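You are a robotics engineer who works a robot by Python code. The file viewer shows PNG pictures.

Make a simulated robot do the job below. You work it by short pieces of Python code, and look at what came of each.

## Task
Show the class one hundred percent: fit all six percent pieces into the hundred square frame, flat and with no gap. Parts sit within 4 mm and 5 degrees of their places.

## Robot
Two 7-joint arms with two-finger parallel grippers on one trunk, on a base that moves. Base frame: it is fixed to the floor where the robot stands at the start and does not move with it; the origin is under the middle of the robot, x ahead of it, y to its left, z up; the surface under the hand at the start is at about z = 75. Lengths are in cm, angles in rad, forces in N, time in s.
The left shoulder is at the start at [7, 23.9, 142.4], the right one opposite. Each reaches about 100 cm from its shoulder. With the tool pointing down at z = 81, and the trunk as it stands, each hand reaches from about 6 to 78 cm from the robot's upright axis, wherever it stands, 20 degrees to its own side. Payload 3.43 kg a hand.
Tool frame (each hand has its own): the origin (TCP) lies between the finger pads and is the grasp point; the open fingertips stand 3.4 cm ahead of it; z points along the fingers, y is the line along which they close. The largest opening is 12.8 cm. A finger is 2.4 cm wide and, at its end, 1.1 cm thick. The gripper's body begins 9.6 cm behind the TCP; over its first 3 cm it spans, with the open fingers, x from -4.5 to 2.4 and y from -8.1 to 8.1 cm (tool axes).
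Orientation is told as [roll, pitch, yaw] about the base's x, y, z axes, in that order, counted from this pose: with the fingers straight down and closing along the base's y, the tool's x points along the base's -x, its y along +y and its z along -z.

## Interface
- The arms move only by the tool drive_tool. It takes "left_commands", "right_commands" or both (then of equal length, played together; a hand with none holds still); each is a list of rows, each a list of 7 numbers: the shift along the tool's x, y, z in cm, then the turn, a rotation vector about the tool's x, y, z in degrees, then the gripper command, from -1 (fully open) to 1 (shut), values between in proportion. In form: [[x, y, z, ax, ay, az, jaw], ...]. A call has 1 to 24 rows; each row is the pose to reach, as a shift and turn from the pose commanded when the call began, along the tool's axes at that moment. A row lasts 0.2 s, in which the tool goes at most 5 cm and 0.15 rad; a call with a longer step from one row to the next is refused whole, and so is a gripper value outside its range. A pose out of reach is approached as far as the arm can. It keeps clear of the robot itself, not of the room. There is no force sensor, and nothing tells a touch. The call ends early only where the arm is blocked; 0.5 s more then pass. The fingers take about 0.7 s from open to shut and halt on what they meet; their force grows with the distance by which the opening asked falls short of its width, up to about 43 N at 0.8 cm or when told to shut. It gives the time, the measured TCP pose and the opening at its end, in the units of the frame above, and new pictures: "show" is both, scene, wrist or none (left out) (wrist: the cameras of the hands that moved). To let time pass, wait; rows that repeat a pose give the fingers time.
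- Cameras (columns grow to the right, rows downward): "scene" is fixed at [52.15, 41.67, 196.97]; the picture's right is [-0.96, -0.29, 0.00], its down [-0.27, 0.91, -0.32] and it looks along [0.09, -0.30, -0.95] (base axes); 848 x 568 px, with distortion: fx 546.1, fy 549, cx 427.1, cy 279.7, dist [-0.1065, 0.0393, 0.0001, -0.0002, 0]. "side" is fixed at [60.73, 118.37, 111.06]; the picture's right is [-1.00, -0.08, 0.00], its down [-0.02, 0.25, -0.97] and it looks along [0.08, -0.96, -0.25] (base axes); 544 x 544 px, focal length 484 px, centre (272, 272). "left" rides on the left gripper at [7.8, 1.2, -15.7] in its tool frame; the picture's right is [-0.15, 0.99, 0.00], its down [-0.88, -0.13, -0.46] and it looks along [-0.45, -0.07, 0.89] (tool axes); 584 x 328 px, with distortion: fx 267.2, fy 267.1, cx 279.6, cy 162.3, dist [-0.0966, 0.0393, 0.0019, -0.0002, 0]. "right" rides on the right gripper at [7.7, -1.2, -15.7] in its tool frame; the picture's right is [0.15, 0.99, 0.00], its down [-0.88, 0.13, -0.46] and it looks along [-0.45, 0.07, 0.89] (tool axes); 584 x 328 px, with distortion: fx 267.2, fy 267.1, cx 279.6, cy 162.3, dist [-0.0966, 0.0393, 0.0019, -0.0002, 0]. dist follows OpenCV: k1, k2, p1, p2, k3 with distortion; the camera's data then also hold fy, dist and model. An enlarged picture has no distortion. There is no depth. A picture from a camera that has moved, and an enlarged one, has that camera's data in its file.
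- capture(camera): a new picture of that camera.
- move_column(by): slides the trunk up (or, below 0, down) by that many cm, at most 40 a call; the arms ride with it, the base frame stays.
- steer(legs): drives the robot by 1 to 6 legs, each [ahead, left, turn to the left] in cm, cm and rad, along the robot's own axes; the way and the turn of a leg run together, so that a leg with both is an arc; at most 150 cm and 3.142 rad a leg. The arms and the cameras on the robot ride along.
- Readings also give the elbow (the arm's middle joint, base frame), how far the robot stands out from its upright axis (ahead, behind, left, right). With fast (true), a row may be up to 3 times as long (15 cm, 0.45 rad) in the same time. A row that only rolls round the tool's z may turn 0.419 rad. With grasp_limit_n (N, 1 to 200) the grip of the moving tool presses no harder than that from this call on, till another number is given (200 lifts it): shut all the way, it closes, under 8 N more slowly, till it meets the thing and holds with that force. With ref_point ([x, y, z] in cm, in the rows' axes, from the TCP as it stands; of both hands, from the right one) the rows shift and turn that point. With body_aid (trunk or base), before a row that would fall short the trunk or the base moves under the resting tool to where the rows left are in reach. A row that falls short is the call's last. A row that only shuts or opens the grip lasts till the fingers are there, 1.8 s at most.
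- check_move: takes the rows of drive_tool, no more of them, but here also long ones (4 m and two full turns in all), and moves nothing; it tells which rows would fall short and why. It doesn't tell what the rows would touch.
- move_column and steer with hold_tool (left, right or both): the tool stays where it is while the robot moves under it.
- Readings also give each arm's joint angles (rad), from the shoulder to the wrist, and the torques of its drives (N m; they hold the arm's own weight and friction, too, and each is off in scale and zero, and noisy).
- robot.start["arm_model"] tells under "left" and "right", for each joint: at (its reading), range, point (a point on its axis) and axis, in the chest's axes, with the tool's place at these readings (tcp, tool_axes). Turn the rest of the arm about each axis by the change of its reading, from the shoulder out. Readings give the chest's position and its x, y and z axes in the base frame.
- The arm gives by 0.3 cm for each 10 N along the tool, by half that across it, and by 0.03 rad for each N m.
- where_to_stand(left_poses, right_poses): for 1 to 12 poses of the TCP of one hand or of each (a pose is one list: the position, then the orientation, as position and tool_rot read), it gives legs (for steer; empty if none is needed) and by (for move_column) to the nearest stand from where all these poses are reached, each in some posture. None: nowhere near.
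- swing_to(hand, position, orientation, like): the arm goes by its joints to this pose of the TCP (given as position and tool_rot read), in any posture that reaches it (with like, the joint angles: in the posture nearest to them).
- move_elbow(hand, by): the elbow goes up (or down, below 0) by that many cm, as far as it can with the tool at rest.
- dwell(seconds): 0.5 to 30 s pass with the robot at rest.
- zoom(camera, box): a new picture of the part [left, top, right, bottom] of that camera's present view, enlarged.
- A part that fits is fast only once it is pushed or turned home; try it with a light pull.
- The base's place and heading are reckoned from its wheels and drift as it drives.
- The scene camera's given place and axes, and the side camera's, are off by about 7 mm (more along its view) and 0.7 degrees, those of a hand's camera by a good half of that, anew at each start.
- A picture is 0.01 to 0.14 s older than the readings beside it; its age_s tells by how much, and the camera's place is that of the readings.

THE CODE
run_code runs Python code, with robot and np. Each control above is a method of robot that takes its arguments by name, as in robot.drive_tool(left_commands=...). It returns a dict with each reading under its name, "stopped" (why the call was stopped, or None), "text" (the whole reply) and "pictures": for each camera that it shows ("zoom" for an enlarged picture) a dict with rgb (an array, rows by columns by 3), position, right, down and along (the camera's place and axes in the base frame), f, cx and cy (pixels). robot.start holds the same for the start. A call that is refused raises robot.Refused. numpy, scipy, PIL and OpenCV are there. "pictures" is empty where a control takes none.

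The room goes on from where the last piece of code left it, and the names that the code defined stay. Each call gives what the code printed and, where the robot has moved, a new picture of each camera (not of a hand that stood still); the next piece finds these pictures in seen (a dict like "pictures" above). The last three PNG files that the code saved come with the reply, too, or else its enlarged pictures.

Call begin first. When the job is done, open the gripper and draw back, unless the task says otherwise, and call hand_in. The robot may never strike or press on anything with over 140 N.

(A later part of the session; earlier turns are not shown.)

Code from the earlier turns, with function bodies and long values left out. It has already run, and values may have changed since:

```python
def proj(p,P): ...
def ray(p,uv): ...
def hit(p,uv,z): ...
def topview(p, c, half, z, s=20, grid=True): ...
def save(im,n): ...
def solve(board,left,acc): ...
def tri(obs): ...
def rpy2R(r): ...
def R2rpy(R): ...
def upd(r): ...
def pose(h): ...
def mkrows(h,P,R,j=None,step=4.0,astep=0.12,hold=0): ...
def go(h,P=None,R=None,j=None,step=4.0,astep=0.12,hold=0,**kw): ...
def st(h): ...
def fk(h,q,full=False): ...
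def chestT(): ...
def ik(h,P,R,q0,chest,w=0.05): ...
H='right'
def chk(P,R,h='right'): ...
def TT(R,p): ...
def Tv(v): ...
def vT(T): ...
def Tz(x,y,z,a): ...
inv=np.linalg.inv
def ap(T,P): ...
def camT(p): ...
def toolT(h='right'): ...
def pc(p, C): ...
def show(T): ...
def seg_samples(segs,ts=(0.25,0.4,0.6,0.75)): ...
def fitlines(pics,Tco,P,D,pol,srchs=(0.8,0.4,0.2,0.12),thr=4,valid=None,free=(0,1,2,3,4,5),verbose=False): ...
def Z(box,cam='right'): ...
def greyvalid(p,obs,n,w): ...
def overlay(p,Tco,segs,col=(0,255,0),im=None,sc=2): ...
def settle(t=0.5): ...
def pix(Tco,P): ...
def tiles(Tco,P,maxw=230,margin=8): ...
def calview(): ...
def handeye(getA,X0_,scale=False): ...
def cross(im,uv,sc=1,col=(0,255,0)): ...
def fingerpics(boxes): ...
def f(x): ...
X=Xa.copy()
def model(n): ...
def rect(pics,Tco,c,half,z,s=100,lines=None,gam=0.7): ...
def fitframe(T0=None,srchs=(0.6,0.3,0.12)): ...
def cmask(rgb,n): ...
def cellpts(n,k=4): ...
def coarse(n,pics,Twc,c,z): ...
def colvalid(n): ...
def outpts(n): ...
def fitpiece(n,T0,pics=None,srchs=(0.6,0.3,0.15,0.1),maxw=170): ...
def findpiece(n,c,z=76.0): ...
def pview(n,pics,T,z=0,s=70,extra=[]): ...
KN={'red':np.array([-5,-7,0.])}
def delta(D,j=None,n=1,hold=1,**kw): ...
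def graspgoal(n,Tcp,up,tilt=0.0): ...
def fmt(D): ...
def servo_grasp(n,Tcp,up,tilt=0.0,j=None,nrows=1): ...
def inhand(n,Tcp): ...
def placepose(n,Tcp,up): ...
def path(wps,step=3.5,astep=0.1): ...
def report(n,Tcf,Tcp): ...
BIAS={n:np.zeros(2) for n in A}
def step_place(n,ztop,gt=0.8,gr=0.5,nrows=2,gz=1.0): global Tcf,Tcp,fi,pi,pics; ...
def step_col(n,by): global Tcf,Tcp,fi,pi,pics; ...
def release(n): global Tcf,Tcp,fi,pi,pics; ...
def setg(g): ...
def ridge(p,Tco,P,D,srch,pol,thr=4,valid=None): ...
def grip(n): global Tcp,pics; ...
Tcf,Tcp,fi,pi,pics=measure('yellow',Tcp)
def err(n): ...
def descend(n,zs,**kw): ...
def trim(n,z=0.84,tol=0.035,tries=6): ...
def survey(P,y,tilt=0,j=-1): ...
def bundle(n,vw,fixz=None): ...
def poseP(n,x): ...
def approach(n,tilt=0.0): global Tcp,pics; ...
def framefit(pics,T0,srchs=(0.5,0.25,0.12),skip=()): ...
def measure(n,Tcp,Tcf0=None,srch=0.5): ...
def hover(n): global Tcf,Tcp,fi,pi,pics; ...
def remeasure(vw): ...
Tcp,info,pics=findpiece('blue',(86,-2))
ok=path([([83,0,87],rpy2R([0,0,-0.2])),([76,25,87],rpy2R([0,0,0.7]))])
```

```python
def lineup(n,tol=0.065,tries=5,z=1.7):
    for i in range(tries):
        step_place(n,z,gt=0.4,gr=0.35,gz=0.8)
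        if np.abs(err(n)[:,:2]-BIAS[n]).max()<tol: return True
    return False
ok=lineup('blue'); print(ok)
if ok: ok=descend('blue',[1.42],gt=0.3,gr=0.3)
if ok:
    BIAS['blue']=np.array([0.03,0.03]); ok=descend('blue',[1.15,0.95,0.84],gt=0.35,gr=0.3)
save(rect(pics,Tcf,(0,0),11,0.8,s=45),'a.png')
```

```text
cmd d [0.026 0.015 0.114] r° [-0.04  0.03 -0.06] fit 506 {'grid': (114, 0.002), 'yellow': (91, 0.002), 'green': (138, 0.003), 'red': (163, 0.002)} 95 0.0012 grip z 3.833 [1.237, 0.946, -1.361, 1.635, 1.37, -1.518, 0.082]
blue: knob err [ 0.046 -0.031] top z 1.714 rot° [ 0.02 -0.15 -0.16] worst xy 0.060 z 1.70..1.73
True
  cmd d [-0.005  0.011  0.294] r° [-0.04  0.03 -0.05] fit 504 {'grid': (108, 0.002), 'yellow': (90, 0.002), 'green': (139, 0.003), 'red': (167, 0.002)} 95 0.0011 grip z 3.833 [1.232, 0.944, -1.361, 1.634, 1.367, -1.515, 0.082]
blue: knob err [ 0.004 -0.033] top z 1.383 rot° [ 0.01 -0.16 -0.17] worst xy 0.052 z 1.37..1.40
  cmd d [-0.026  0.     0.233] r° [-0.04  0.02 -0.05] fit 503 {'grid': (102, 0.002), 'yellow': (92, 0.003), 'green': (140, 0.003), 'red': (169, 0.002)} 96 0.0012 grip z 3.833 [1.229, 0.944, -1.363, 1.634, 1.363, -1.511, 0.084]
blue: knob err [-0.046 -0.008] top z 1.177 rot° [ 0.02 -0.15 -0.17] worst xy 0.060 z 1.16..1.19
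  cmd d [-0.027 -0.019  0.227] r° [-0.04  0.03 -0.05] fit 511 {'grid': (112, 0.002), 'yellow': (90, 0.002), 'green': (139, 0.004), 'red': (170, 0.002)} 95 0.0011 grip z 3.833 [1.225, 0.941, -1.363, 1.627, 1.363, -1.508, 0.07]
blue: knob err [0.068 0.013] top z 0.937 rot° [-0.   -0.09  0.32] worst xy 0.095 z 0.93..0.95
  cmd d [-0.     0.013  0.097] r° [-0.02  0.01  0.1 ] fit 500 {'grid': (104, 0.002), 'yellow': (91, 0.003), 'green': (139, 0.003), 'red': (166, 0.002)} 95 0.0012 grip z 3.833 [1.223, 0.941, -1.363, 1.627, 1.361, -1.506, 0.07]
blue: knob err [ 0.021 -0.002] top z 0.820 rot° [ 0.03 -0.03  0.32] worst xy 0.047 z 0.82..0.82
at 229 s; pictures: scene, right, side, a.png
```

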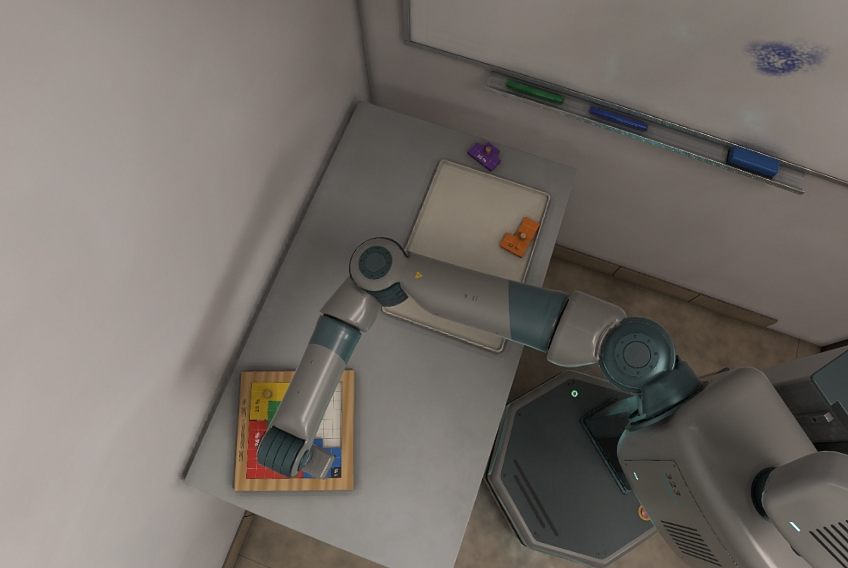

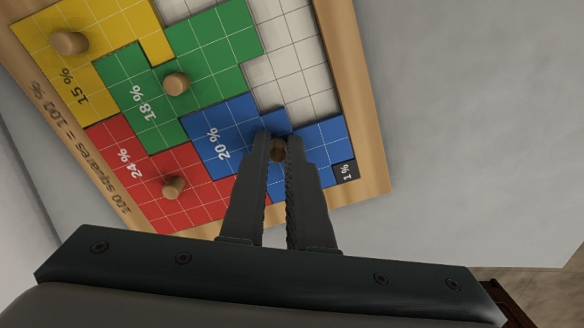

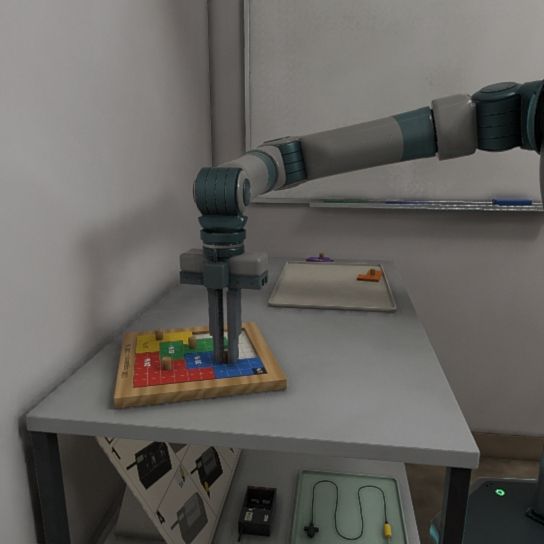

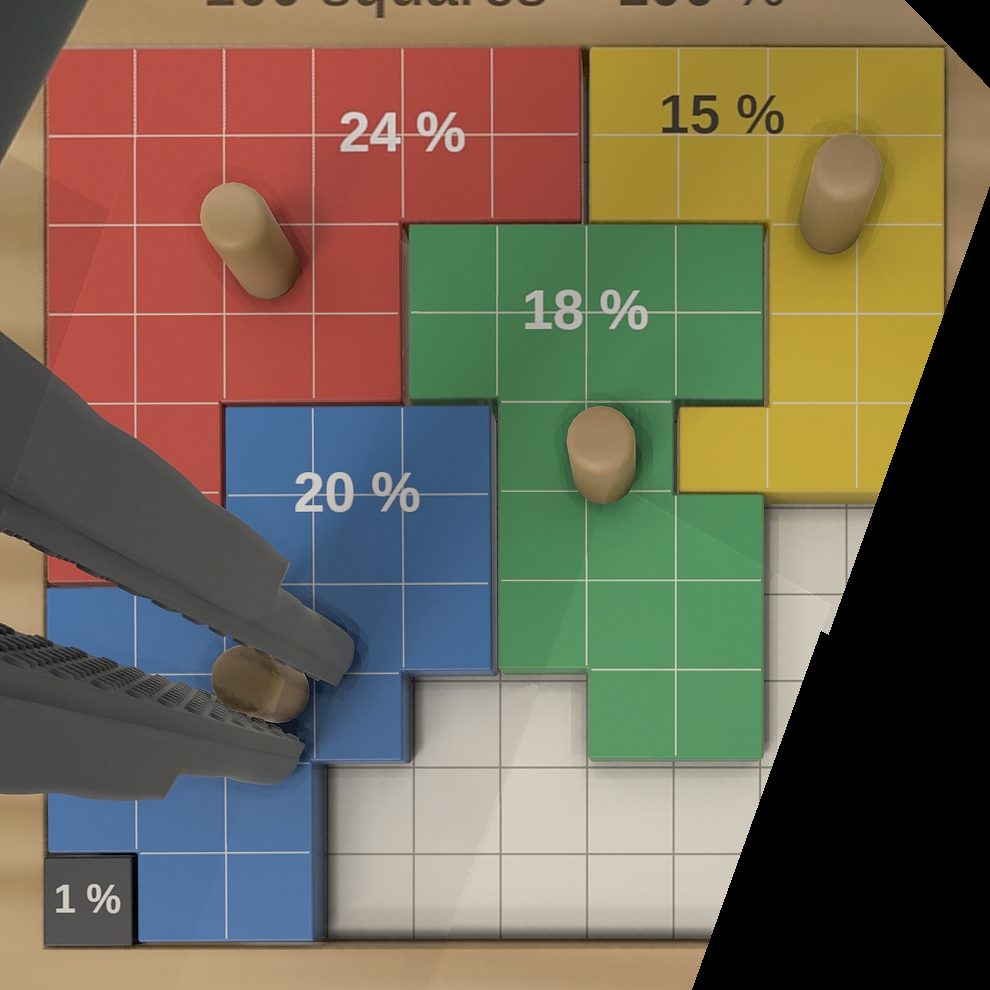

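```python
BIAS['blue']=np.array([0.03,0.045])
for i in range(4):
    step_place('blue',0.84,gt=0.5,gr=0.35)
    d=err('blue')
    if d[:,1].min()>0.0 and d[:,0].min()>-0.01 and d[:,2].mean()<0.92: break
release('blue')
v1=survey([76,42,90],0.3); remeasure([v1])
save(rect(v1[1],v1[0],(0,0),11,0.8,s=50),'a.png')
```

```text
cmd d [-0.024  0.007 -0.02 ] r° [-0.01  0.02  0.11] fit 507 {'grid': (107, 0.002), 'yellow': (92, 0.002), 'green': (139, 0.004), 'red': (169, 0.002)} 95 0.0012 grip z 3.833 [1.223, 0.941, -1.363, 1.627, 1.361, -1.508, 0.08]
blue: knob err [0.005 0.028] top z 0.818 rot° [ 0.02 -0.01 -0.2 ] worst xy 0.048 z 0.82..0.82
  cmd d [-0.014 -0.007 -0.022] r° [ 0.    0.01 -0.07] fit 499 {'grid': (107, 0.002), 'yellow': (92, 0.003), 'green': (136, 0.003), 'red': (164, 0.003)} 95 0.0012 grip z 3.833 [1.223, 0.941, -1.361, 1.627, 1.363, -1.51, 0.079]
blue: knob err [ 0.03  -0.006] top z 0.882 rot° [-0.    0.03 -0.19] worst xy 0.047 z 0.88..0.89
  cmd d [-0.022  0.013  0.042] r° [ 0.01 -0.01 -0.07] fit 503 {'grid': (106, 0.002), 'yellow': (91, 0.002), 'green': (139, 0.003), 'red': (167, 0.002)} 95 0.0011 grip z 3.833 [1.223, 0.941, -1.361, 1.627, 1.363, -1.508, 0.079]
blue: knob err [0.001 0.052] top z 0.852 rot° [ 0.01  0.03 -0.18] worst xy 0.070 z 0.85..0.86
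  cmd d [-0.004 -0.014  0.012] r° [ 0.01 -0.   -0.06] fit 509 {'grid': (112, 0.002), 'yellow': (91, 0.003), 'green': (138, 0.003), 'red': (168, 0.003)} 95 0.0012 grip z 3.833 [1.223, 0.939, -1.361, 1.623, 1.363, -1.51, 0.072]
blue: knob err [0.051 0.065] top z 0.828 rot° [-0.06  0.06  0.22] worst xy 0.089 z 0.82..0.83
released w 2.89
blue: knob err [0.048 0.064] top z 0.815 rot° [0.04 0.   0.22] worst xy 0.088 z 0.81..0.82
blue: knob err [0.046 0.061] top z 0.837 rot° [-0.02  0.11  0.22] worst xy 0.086 z 0.82..0.85
frame pos [79.506 43.437 76.134] rpy° [ 0.14 -0.04 17.74]
right [75.81, 41.99, 89.96] [-0.001, 0.002, 0.298] w 2.89 q [1.314, 1.052, -1.272, 1.686, 1.454, -1.658, 1.098] elbow [66.59, 9.16, 111.11] t 240.4
frame pos [79.537 43.397 76.059] rpy° [-0.05 -0.03 17.63] 188 0.0012
red     xy [0.021 0.022] z 0.812 yaw 0.18 tilt [0.02 0.01] n 183 res 0.0009
yellow  xy [ 0.01  -0.057] z 0.810 yaw -0.08 tilt [ 0.07 -0.04] n 87 res 0.0009
green   xy [ 0.087 -0.033] z 0.792 yaw -0.00 tilt [ 0.12 -0.  ] n 122 res 0.0010
blue    xy [0.049 0.064] z 0.802 yaw 0.24 tilt [0.06 0.08] n 158 res 0.0008
at 242 s; pictures: scene, right, side, a.png
```

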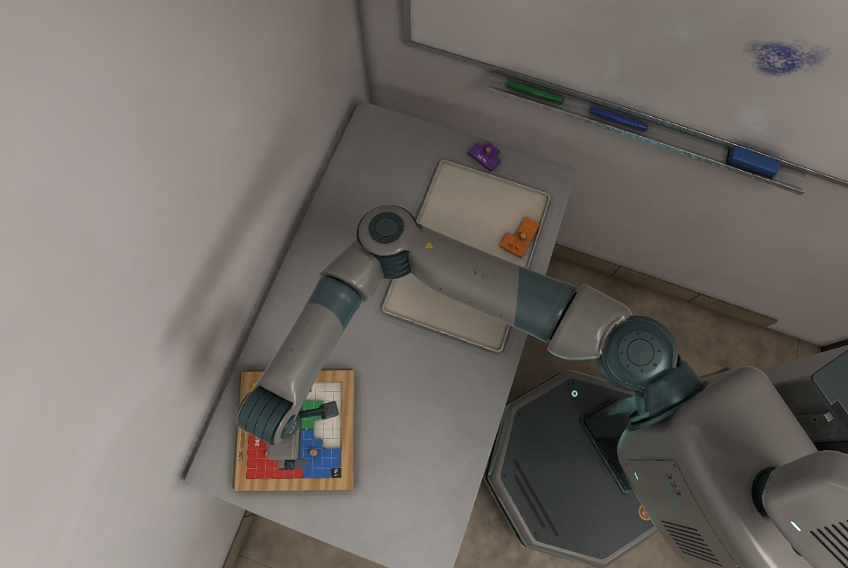

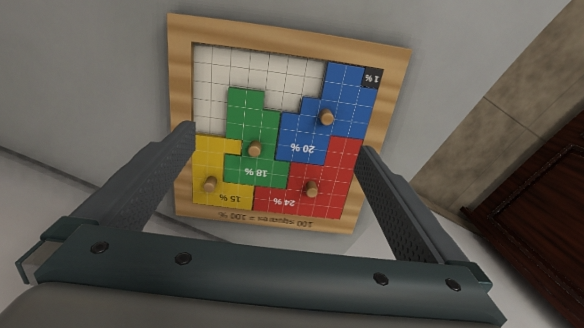

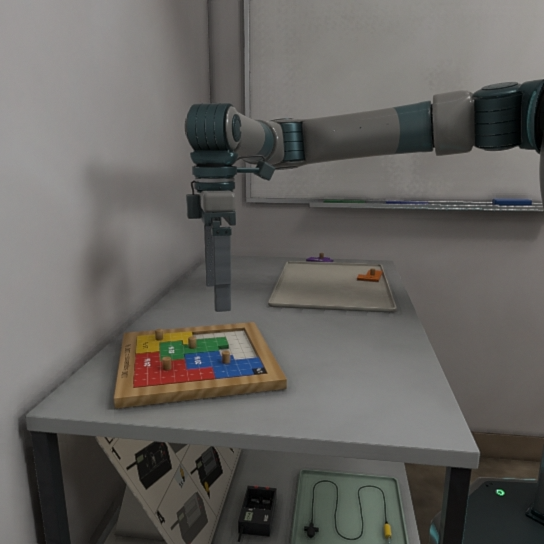

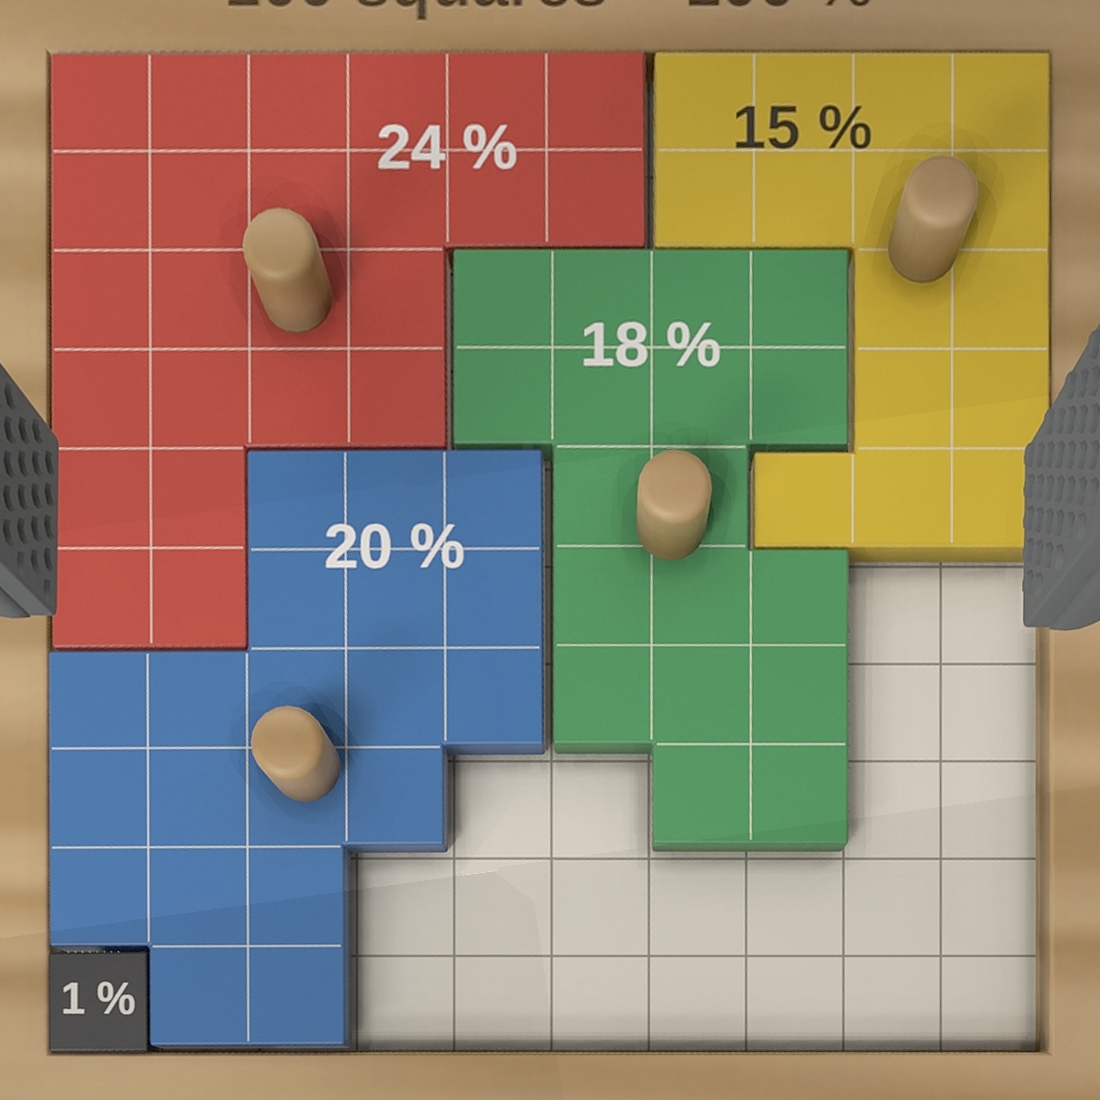

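```python
ok=path([([66,10,89],rpy2R([0,0,-0.4]))])
r=upd(robot.move_column(by=14,hold_tool='right')); st(H)
print(chk([43.5,-13.5,80],rpy2R([0,0,-1.0])))
ok=path([([55,-10,88],rpy2R([0,0,-0.8])),([43.5,-12.5,85.5],rpy2R([0,0,-1.0]))]); settle()
if ok:
    Tcp,info,pics=findpiece('orange',(43.5,-13.5))
    save(pview('orange',pics,Tcp,s=90),'a.png'); print('cam in piece',inv(Tcp)[:3,3])
```

```text
right [66.08, 9.71, 88.75] [0.005, 0.001, -0.395] w 12.78 q [1.155, 1.88, -1.398, 2.175, 1.546, -1.309, 1.491] elbow [48.14, -17.87, 121.13] t 244.9
right [66.16, 9.75, 88.85] [0.003, 0.003, -0.397] w 12.78 q [1.04, 1.731, -1.682, 2.058, 1.323, -0.969, 1.58] elbow [52.74, -14.72, 132.12] t 247.6
every row is in reach
right [54.82, -9.73, 88.11] [0.003, 0.001, -0.799] w 12.78 q [0.929, 2.1, -1.995, 2.086, 1.321, -0.559, 1.634] elbow [40.78, -20.39, 140.76] t 249.5
right [43.52, -12.66, 85.38] [-0.006, 0.0, -1.004] w 12.78 q [1.124, 2.251, -2.349, 2.189, 0.965, -0.522, 1.96] elbow [32.77, -23.55, 139.31] t 250.9
orange coarse pos [ 47.535 -10.13   76.   ] rpy° [ -0.   0. -14.] 
  fine pos [ 47.61  -10.117  75.866] rpy° [ -0.65   0.51 -14.03] 98 0.0017
cam in piece [-10.52637351   1.34332144  25.05975317]
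at 251 s; pictures: scene, right, left, side, a.png
```

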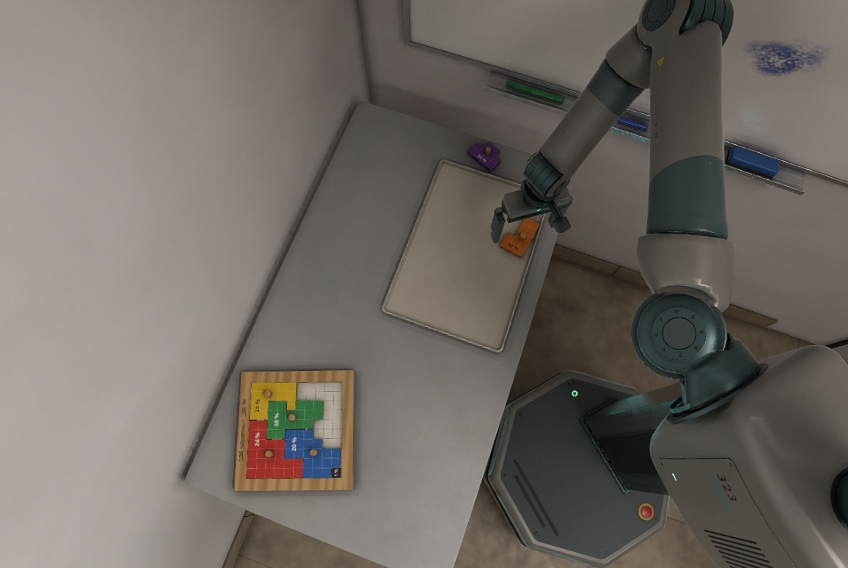

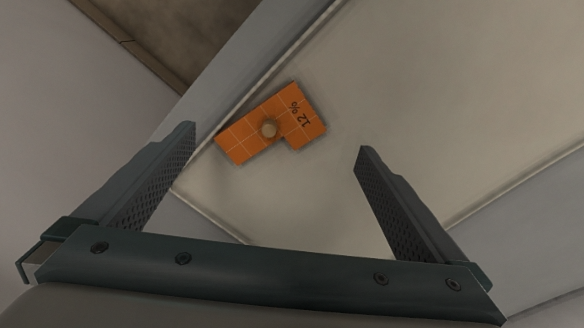

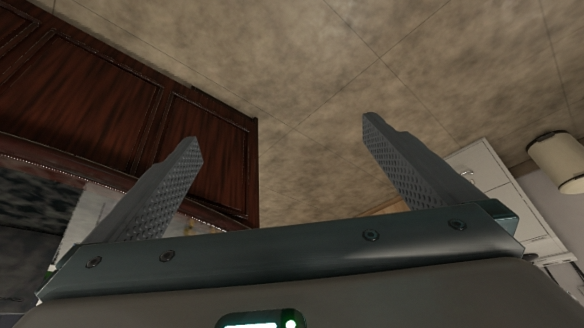

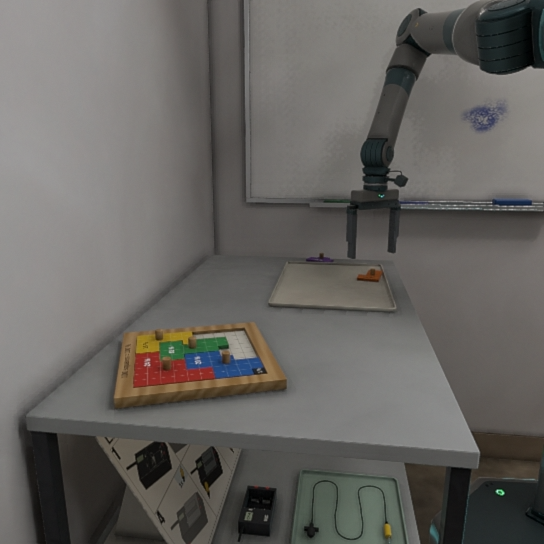

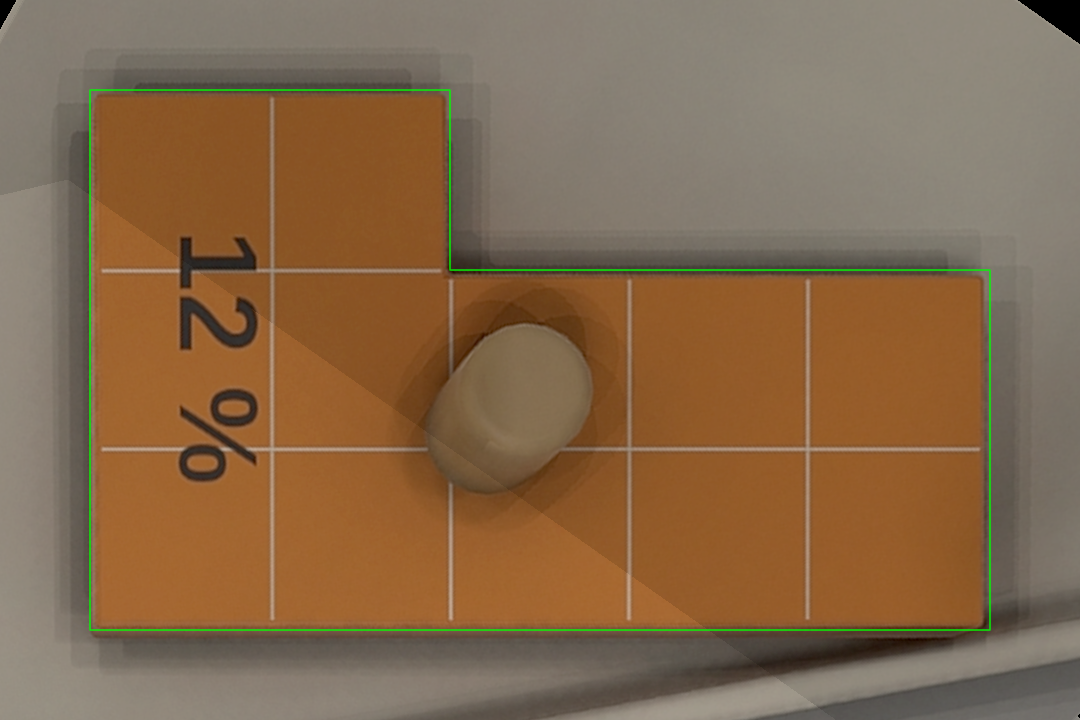

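```python
KN['orange']=np.array([-3.8,-4.42,0])
ok=approach('orange'); print(ok)
if ok: grip('orange')
```

```text
moved d [-0.346 -0.782  3.297] r° [ 0.43  0.04 -0.  ] | left d [ 0.015 -0.077  0.1  ] r° [-0.16  0.03  0.  ] 55 0.0016 [43.03, -13.48, 82.06] 3.23
moved d [ 0.017 -0.071  2.35 ] r° [-0.16  0.03  0.  ] | left d [ 0.119 -0.112  0.041] r° [-0.23 -0.05 -0.  ] 46 0.0018 [43.06, -13.67, 79.88] 3.23
True
knob in tool [ 0.1   -0.006  3.773] normal [-0.24  0.16] yaw 136.52 63 0.0013 w 1.3
knob in tool [ 0.097 -0.006  3.775] normal [-0.21  0.16] yaw 136.51 58 0.001 w 1.3
right [43.13, -13.49, 83.87] [-0.013, 0.001, -1.002] w 1.3 q [1.15, 2.232, -2.403, 2.15, 0.942, -0.497, 1.965] elbow [33.09, -23.25, 138.16] t 261.6
at 262 s; pictures: scene, right, side, a.png
```

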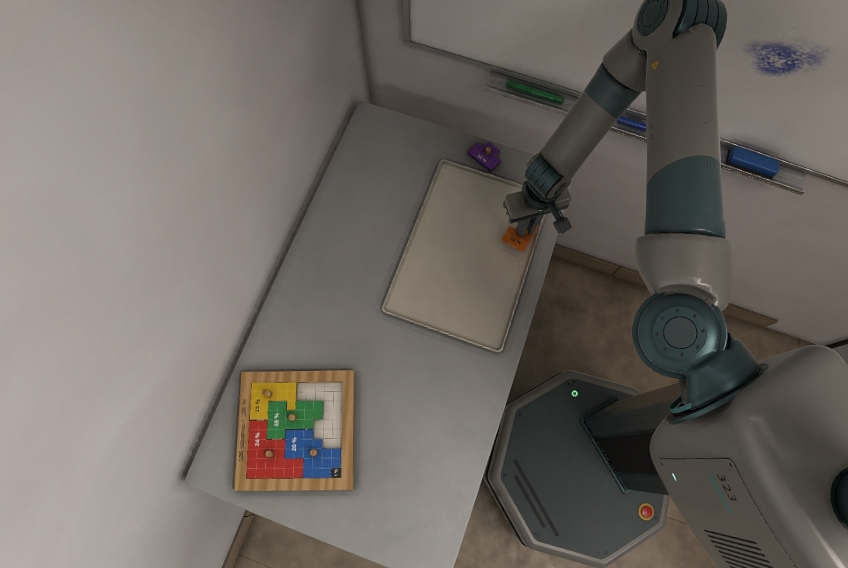

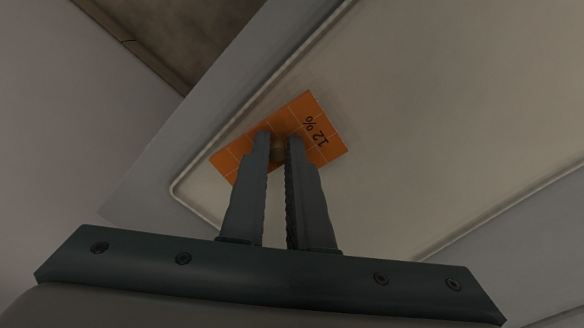

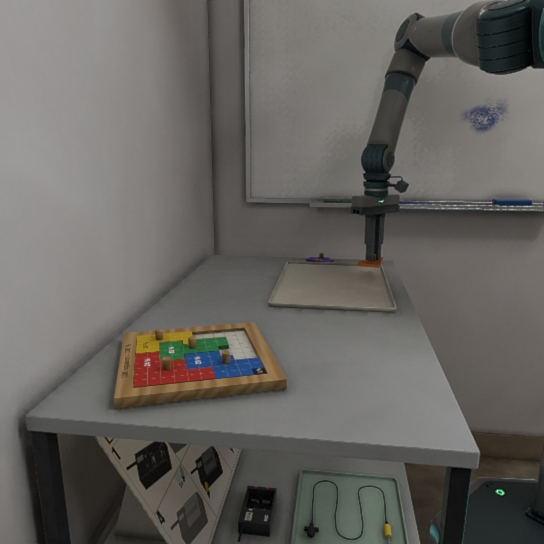

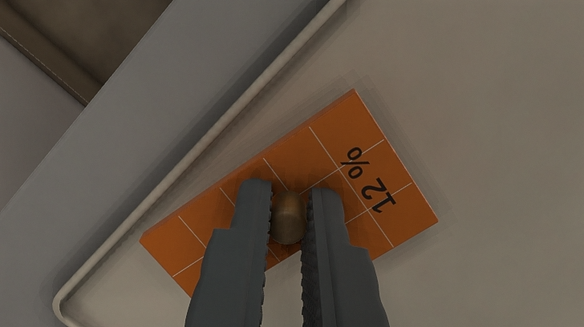

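```python
ok=path([([45,-12,87],rpy2R([0,0,-1.0])),([58,-4,87],rpy2R([0,0,-0.4])),([69,18,87],rpy2R([0,0,0.5]))])
r=upd(robot.move_column(by=-13,hold_tool='right')); st(H)
if ok and hover('orange'):
    BIAS['orange']=np.array([0.005,-0.017])
    step_place('orange',2.7,nrows=3); step_place('orange',2.25,gt=0.5); step_place('orange',1.95,gt=0.4)
    ok=lineup('orange',tol=0.05); print(ok)
    d=err('orange'); print(d.min(0),d.max(0))
    save(rect(pics,Tcf,(0,0),11,0.8,s=45),'a.png')
```

```text
right [44.95, -12.01, 87.0] [0.0, -0.004, -1.005] w 1.3 q [1.072, 2.253, -2.264, 2.211, 1.023, -0.538, 1.943] elbow [33.53, -23.0, 140.54] t 262.4
right [58.07, -3.8, 86.94] [0.007, -0.001, -0.396] w 1.3 q [0.888, 1.974, -1.887, 2.107, 1.236, -0.621, 1.44] elbow [45.41, -19.25, 138.56] t 264.3
right [68.94, 17.8, 87.0] [0.004, 0.002, 0.501] w 1.3 q [0.918, 1.538, -1.485, 1.974, 1.307, -1.061, 0.792] elbow [58.04, -9.53, 127.56] t 266.6
right [68.97, 17.65, 87.08] [0.004, 0.0, 0.503] w 1.3 q [1.107, 1.656, -1.337, 2.098, 1.489, -1.349, 0.742] elbow [55.08, -12.63, 118.64] t 269.1
[76.54996115 34.36333788 83.82086428] [ 0.0032372  -0.00430763  1.11964335]
right [76.49, 34.4, 86.98] [-0.003, 0.001, 1.12] w 1.3 q [1.246, 1.215, -1.333, 1.758, 1.445, -1.524, 0.197] elbow [64.52, 2.66, 112.86] t 271.0
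right [76.59, 34.34, 83.72] [0.003, -0.005, 1.121] w 1.3 q [1.194, 1.206, -1.344, 1.731, 1.421, -1.457, 0.183] elbow [64.37, 2.52, 111.45] t 271.8
232 {'red': (2, 0.002), 'yellow': (73, 0.001), 'green': (47, 0.002), 'blue': (71, 0.002), 'grid': (39, 0.003)} 57 0.001 pos [79.403 43.383 76.123] rpy° [-0.08  0.02 17.72]
orange: knob err [ 0.091 -0.023] top z 3.791 rot° [ 0.07 -0.18  0.01] worst xy 0.092 z 3.77..3.81
  cmd d [0.044 0.046 1.091] r° [-0.04  0.09  0.01] fit 241 {'yellow': (76, 0.001), 'green': (56, 0.003), 'blue': (64, 0.001), 'grid': (45, 0.003)} 57 0.001 grip z 3.773 [1.178, 1.203, -1.349, 1.728, 1.41, -1.44, 0.187]
orange: knob err [-0.019  0.113] top z 2.814 rot° [ 0.06 -0.19  0.01] worst xy 0.114 z 2.80..2.83
  cmd d [ 0.036 -0.059  0.563] r° [-0.05  0.09  0.  ] fit 232 {'yellow': (74, 0.001), 'green': (54, 0.003), 'blue': (55, 0.001), 'grid': (49, 0.003)} 56 0.0009 grip z 3.773 [1.168, 1.199, -1.351, 1.723, 1.405, -1.429, 0.187]
orange: knob err [-0.026  0.126] top z 2.216 rot° [ 0.05 -0.2   0.01] worst xy 0.127 z 2.20..2.24
  cmd d [ 0.028 -0.054  0.266] r° [-0.06  0.09  0.01] fit 216 {'yellow': (71, 0.001), 'green': (49, 0.003), 'blue': (49, 0.001), 'grid': (47, 0.003)} 57 0.001 grip z 3.773 [1.164, 1.196, -1.351, 1.709, 1.412, -1.429, 0.175]
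orange: knob err [ 0.028 -0.04 ] top z 1.902 rot° [0.06 0.35 0.02] worst xy 0.041 z 1.87..1.93
  cmd d [0.005 0.018 0.162] r° [ 0.1  -0.07  0.01] fit 217 {'yellow': (70, 0.001), 'green': (52, 0.003), 'blue': (48, 0.001), 'grid': (47, 0.003)} 56 0.0009 grip z 3.773 [1.162, 1.194, -1.353, 1.709, 1.41, -1.428, 0.176]
orange: knob err [0.025 0.074] top z 1.773 rot° [0.06 0.32 0.02] worst xy 0.076 z 1.74..1.80
  cmd d [ 0.036 -0.013  0.058] r° [ 0.1  -0.06  0.01] fit 217 {'yellow': (70, 0.001), 'green': (52, 0.003), 'blue': (48, 0.001), 'grid': (47, 0.003)} 56 0.0009 grip z 3.773 [1.161, 1.197, -1.353, 1.716, 1.403, -1.422, 0.18]
orange: knob err [ 0.011 -0.015] top z 1.752 rot° [ 0.02 -0.11  0.03] worst xy 0.017 z 1.74..1.76
True
[ 0.00845521 -0.0169777   1.74275717] [ 0.01169633 -0.01159314  1.76271007]
at 279 s; pictures: scene, right, left, side, a.png
```

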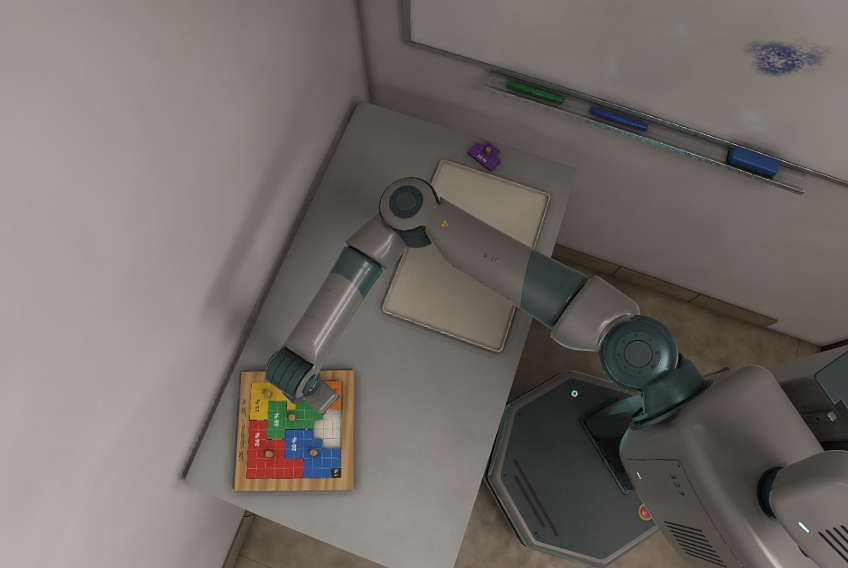

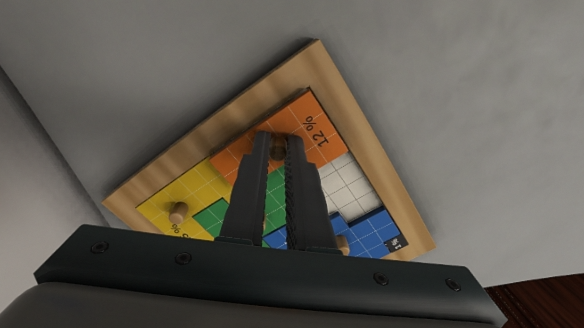

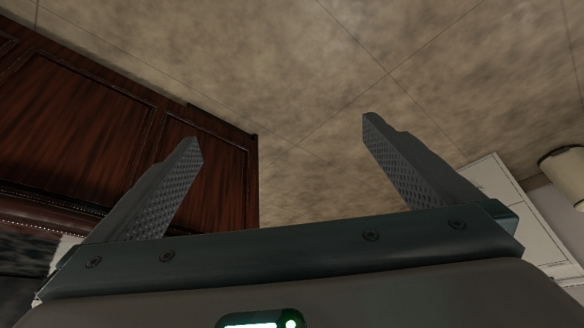

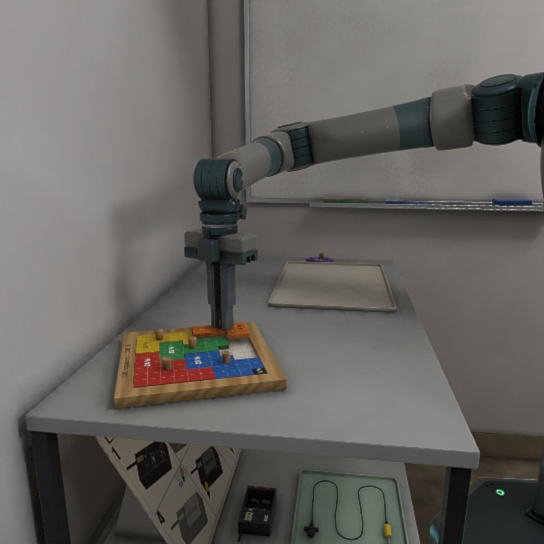

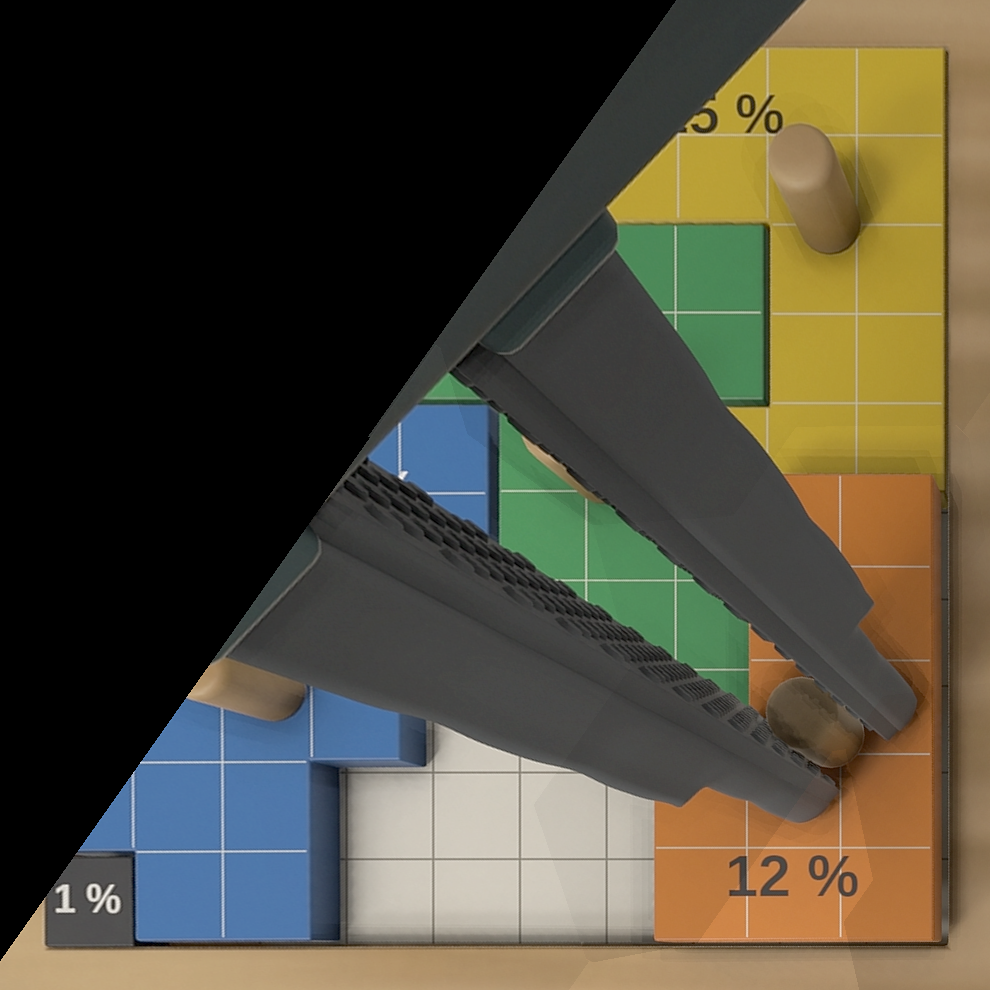

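```python
ok=descend('orange',[1.42],gt=0.3,gr=0.3)
if ok:
    BIAS['orange']=np.array([0.0,-0.045]); ok=descend('orange',[1.15,0.95,0.84],gt=0.35,gr=0.3)
print(ok)
save(rect(pics,Tcf,(0,0),11,0.8,s=45),'a.png')
```

```text
cmd d [ 0.001 -0.003  0.332] r° [-0.02  0.03  0.01] fit 206 {'yellow': (66, 0.001), 'green': (53, 0.003), 'grid': (48, 0.003), 'blue': (39, 0.001)} 56 0.001 grip z 3.773 [1.154, 1.196, -1.354, 1.714, 1.4, -1.415, 0.18]
orange: knob err [-0.014  0.003] top z 1.396 rot° [ 0.02 -0.11  0.03] worst xy 0.016 z 1.39..1.41
  cmd d [ 0.008 -0.018  0.246] r° [-0.02  0.03  0.01] fit 199 {'yellow': (64, 0.001), 'green': (51, 0.003), 'grid': (48, 0.003), 'blue': (36, 0.001)} 57 0.001 grip z 3.773 [1.15, 1.194, -1.354, 1.712, 1.398, -1.412, 0.182]
orange: knob err [-0.034  0.026] top z 1.182 rot° [ 0.02 -0.12  0.03] worst xy 0.036 z 1.17..1.19
  cmd d [ 0.009 -0.029  0.232] r° [-0.02  0.03  0.01] fit 187 {'yellow': (61, 0.001), 'green': (47, 0.004), 'grid': (48, 0.003), 'blue': (31, 0.001)} 57 0.001 grip z 3.772 [1.147, 1.194, -1.356, 1.709, 1.396, -1.407, 0.178]
orange: knob err [ 0.035 -0.054] top z 0.925 rot° [ 0.05 -0.14  0.01] worst xy 0.055 z 0.91..0.94
  cmd d [0.004 0.009 0.085] r° [-0.02  0.04  0.  ] fit 185 {'yellow': (59, 0.001), 'green': (47, 0.003), 'grid': (49, 0.003), 'blue': (30, 0.001)} 57 0.0011 grip z 3.773 [1.145, 1.192, -1.356, 1.707, 1.395, -1.405, 0.178]
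orange: knob err [ 0.026 -0.046] top z 0.796 rot° [ 0.03 -0.15  0.02] worst xy 0.048 z 0.78..0.81
True
at 284 s; pictures: scene, right, side, a.png
```

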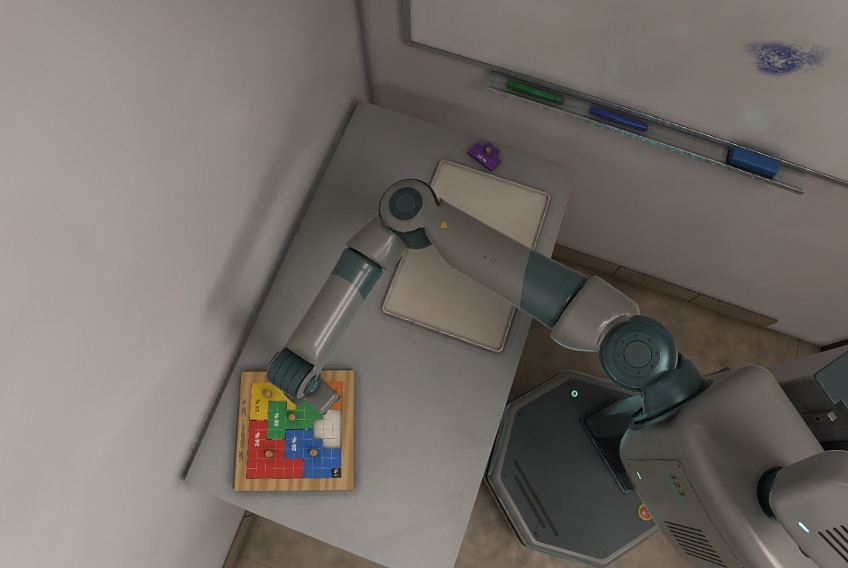

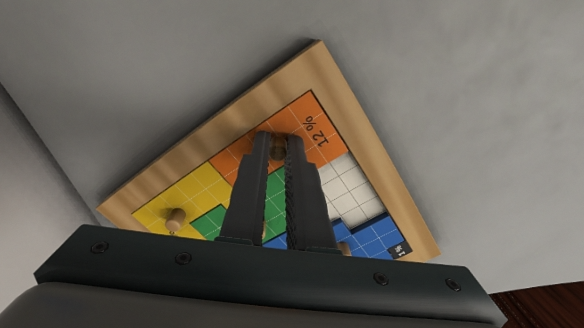

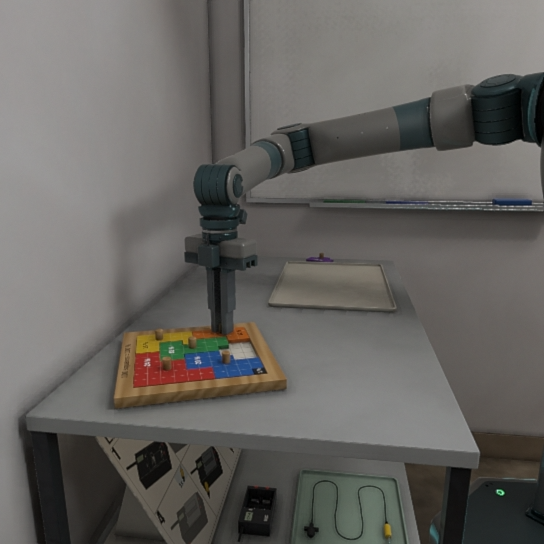

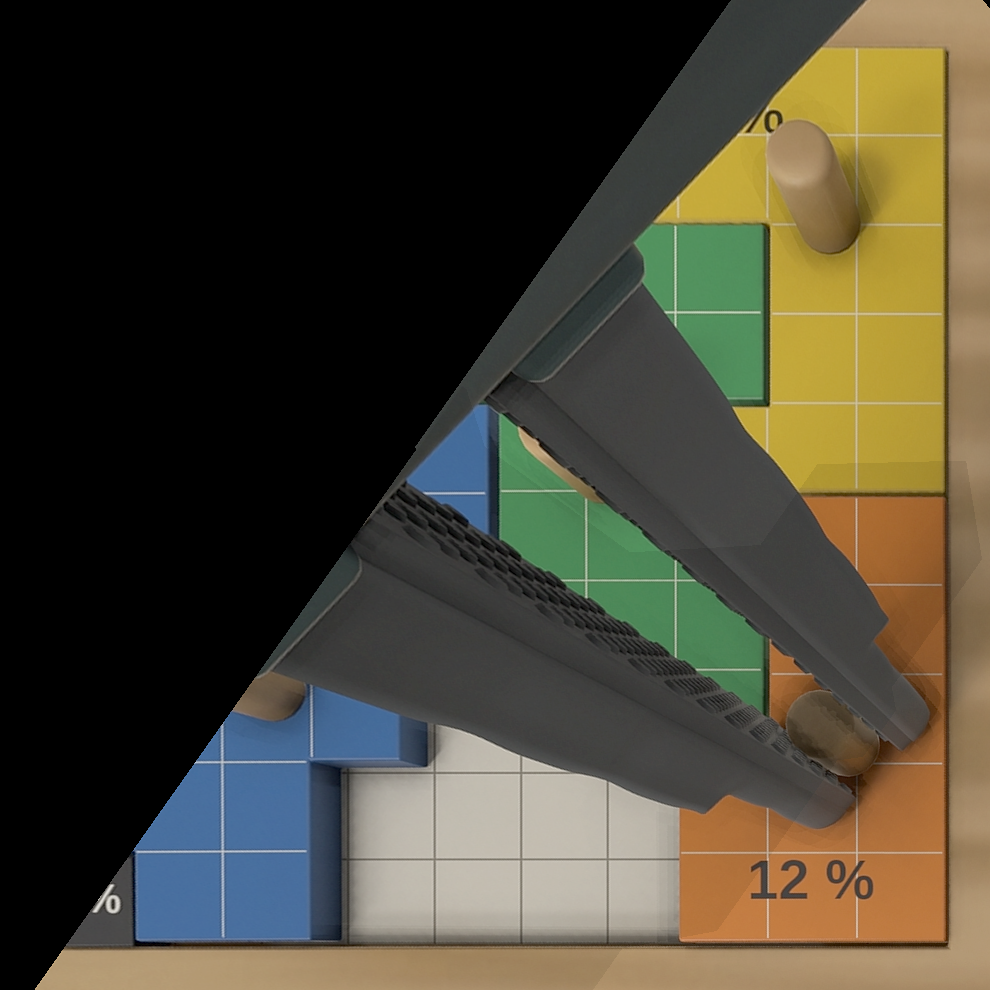

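```python
release('orange')
v1=survey([75,41,88],0.3); remeasure([v1])
save(rect(v1[1],v1[0],(0,0),11,0.8,s=50),'a.png')
ok=path([([72,10,90],rpy2R([0,0,-0.6])),([60,-16,90],rpy2R([0,-0.25,-1.6]))]); settle()
def camp(p):
    q=dict(p); T=toolT()@X; q.update(position=T[:3,3],right=T[:3,0],down=T[:3,1],along=T[:3,2]); return q
w1=camp(robot.capture(camera='right')['pictures']['right'])
```

```text
released w 2.9
orange: knob err [ 0.02  -0.043] top z 0.769 rot° [-0.43 -0.3   0.03] worst xy 0.045 z 0.72..0.81
orange: knob err [ 0.025 -0.038] top z 0.750 rot° [-0.71 -0.38  0.01] worst xy 0.040 z 0.67..0.81
frame pos [79.502 43.414 76.154] rpy° [ 0.01  0.02 17.65]
right [75.03, 41.15, 87.89] [0.002, -0.002, 0.293] w 2.9 q [1.239, 1.073, -1.271, 1.719, 1.414, -1.599, 1.114] elbow [66.08, 8.18, 111.43] t 289.8
frame pos [79.484 43.495 76.165] rpy° [-0.81 -3.41 17.49] 105 0.0036
red     xy [-0.017  0.024] z 0.560 yaw 0.38 tilt [ 3.48 -0.86] n 174 res 0.0006
yellow  xy [-0.   -0.05] z 0.348 yaw 0.12 tilt [-3.42  0.83] n 87 res 0.0006
green   xy [ 0.072 -0.045] z 0.692 yaw 0.19 tilt [-3.38  0.84] n 121 res 0.0007
blue    xy [0.019 0.034] z 1.052 yaw 0.44 tilt [0.91 3.51] n 150 res 0.0009
orange  xy [ 0.042 -0.106] z 0.833 yaw 0.44 tilt [ 2.65 -1.5 ] n 63 res 0.0011
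right [72.06, 9.7, 89.86] [0.007, 0.003, -0.599] w 12.79 q [1.129, 1.801, -1.339, 1.986, 1.581, -1.339, 1.581] elbow [50.6, -15.96, 121.01] t 294.1
right [59.81, -15.83, 90.18] [-0.001, -0.252, -1.602] w 12.79 q [1.117, 2.285, -1.621, 2.075, 1.429, -1.232, 2.239] elbow [32.94, -22.67, 128.47] t 296.8
at 297 s; pictures: scene, right, side, a.png
```

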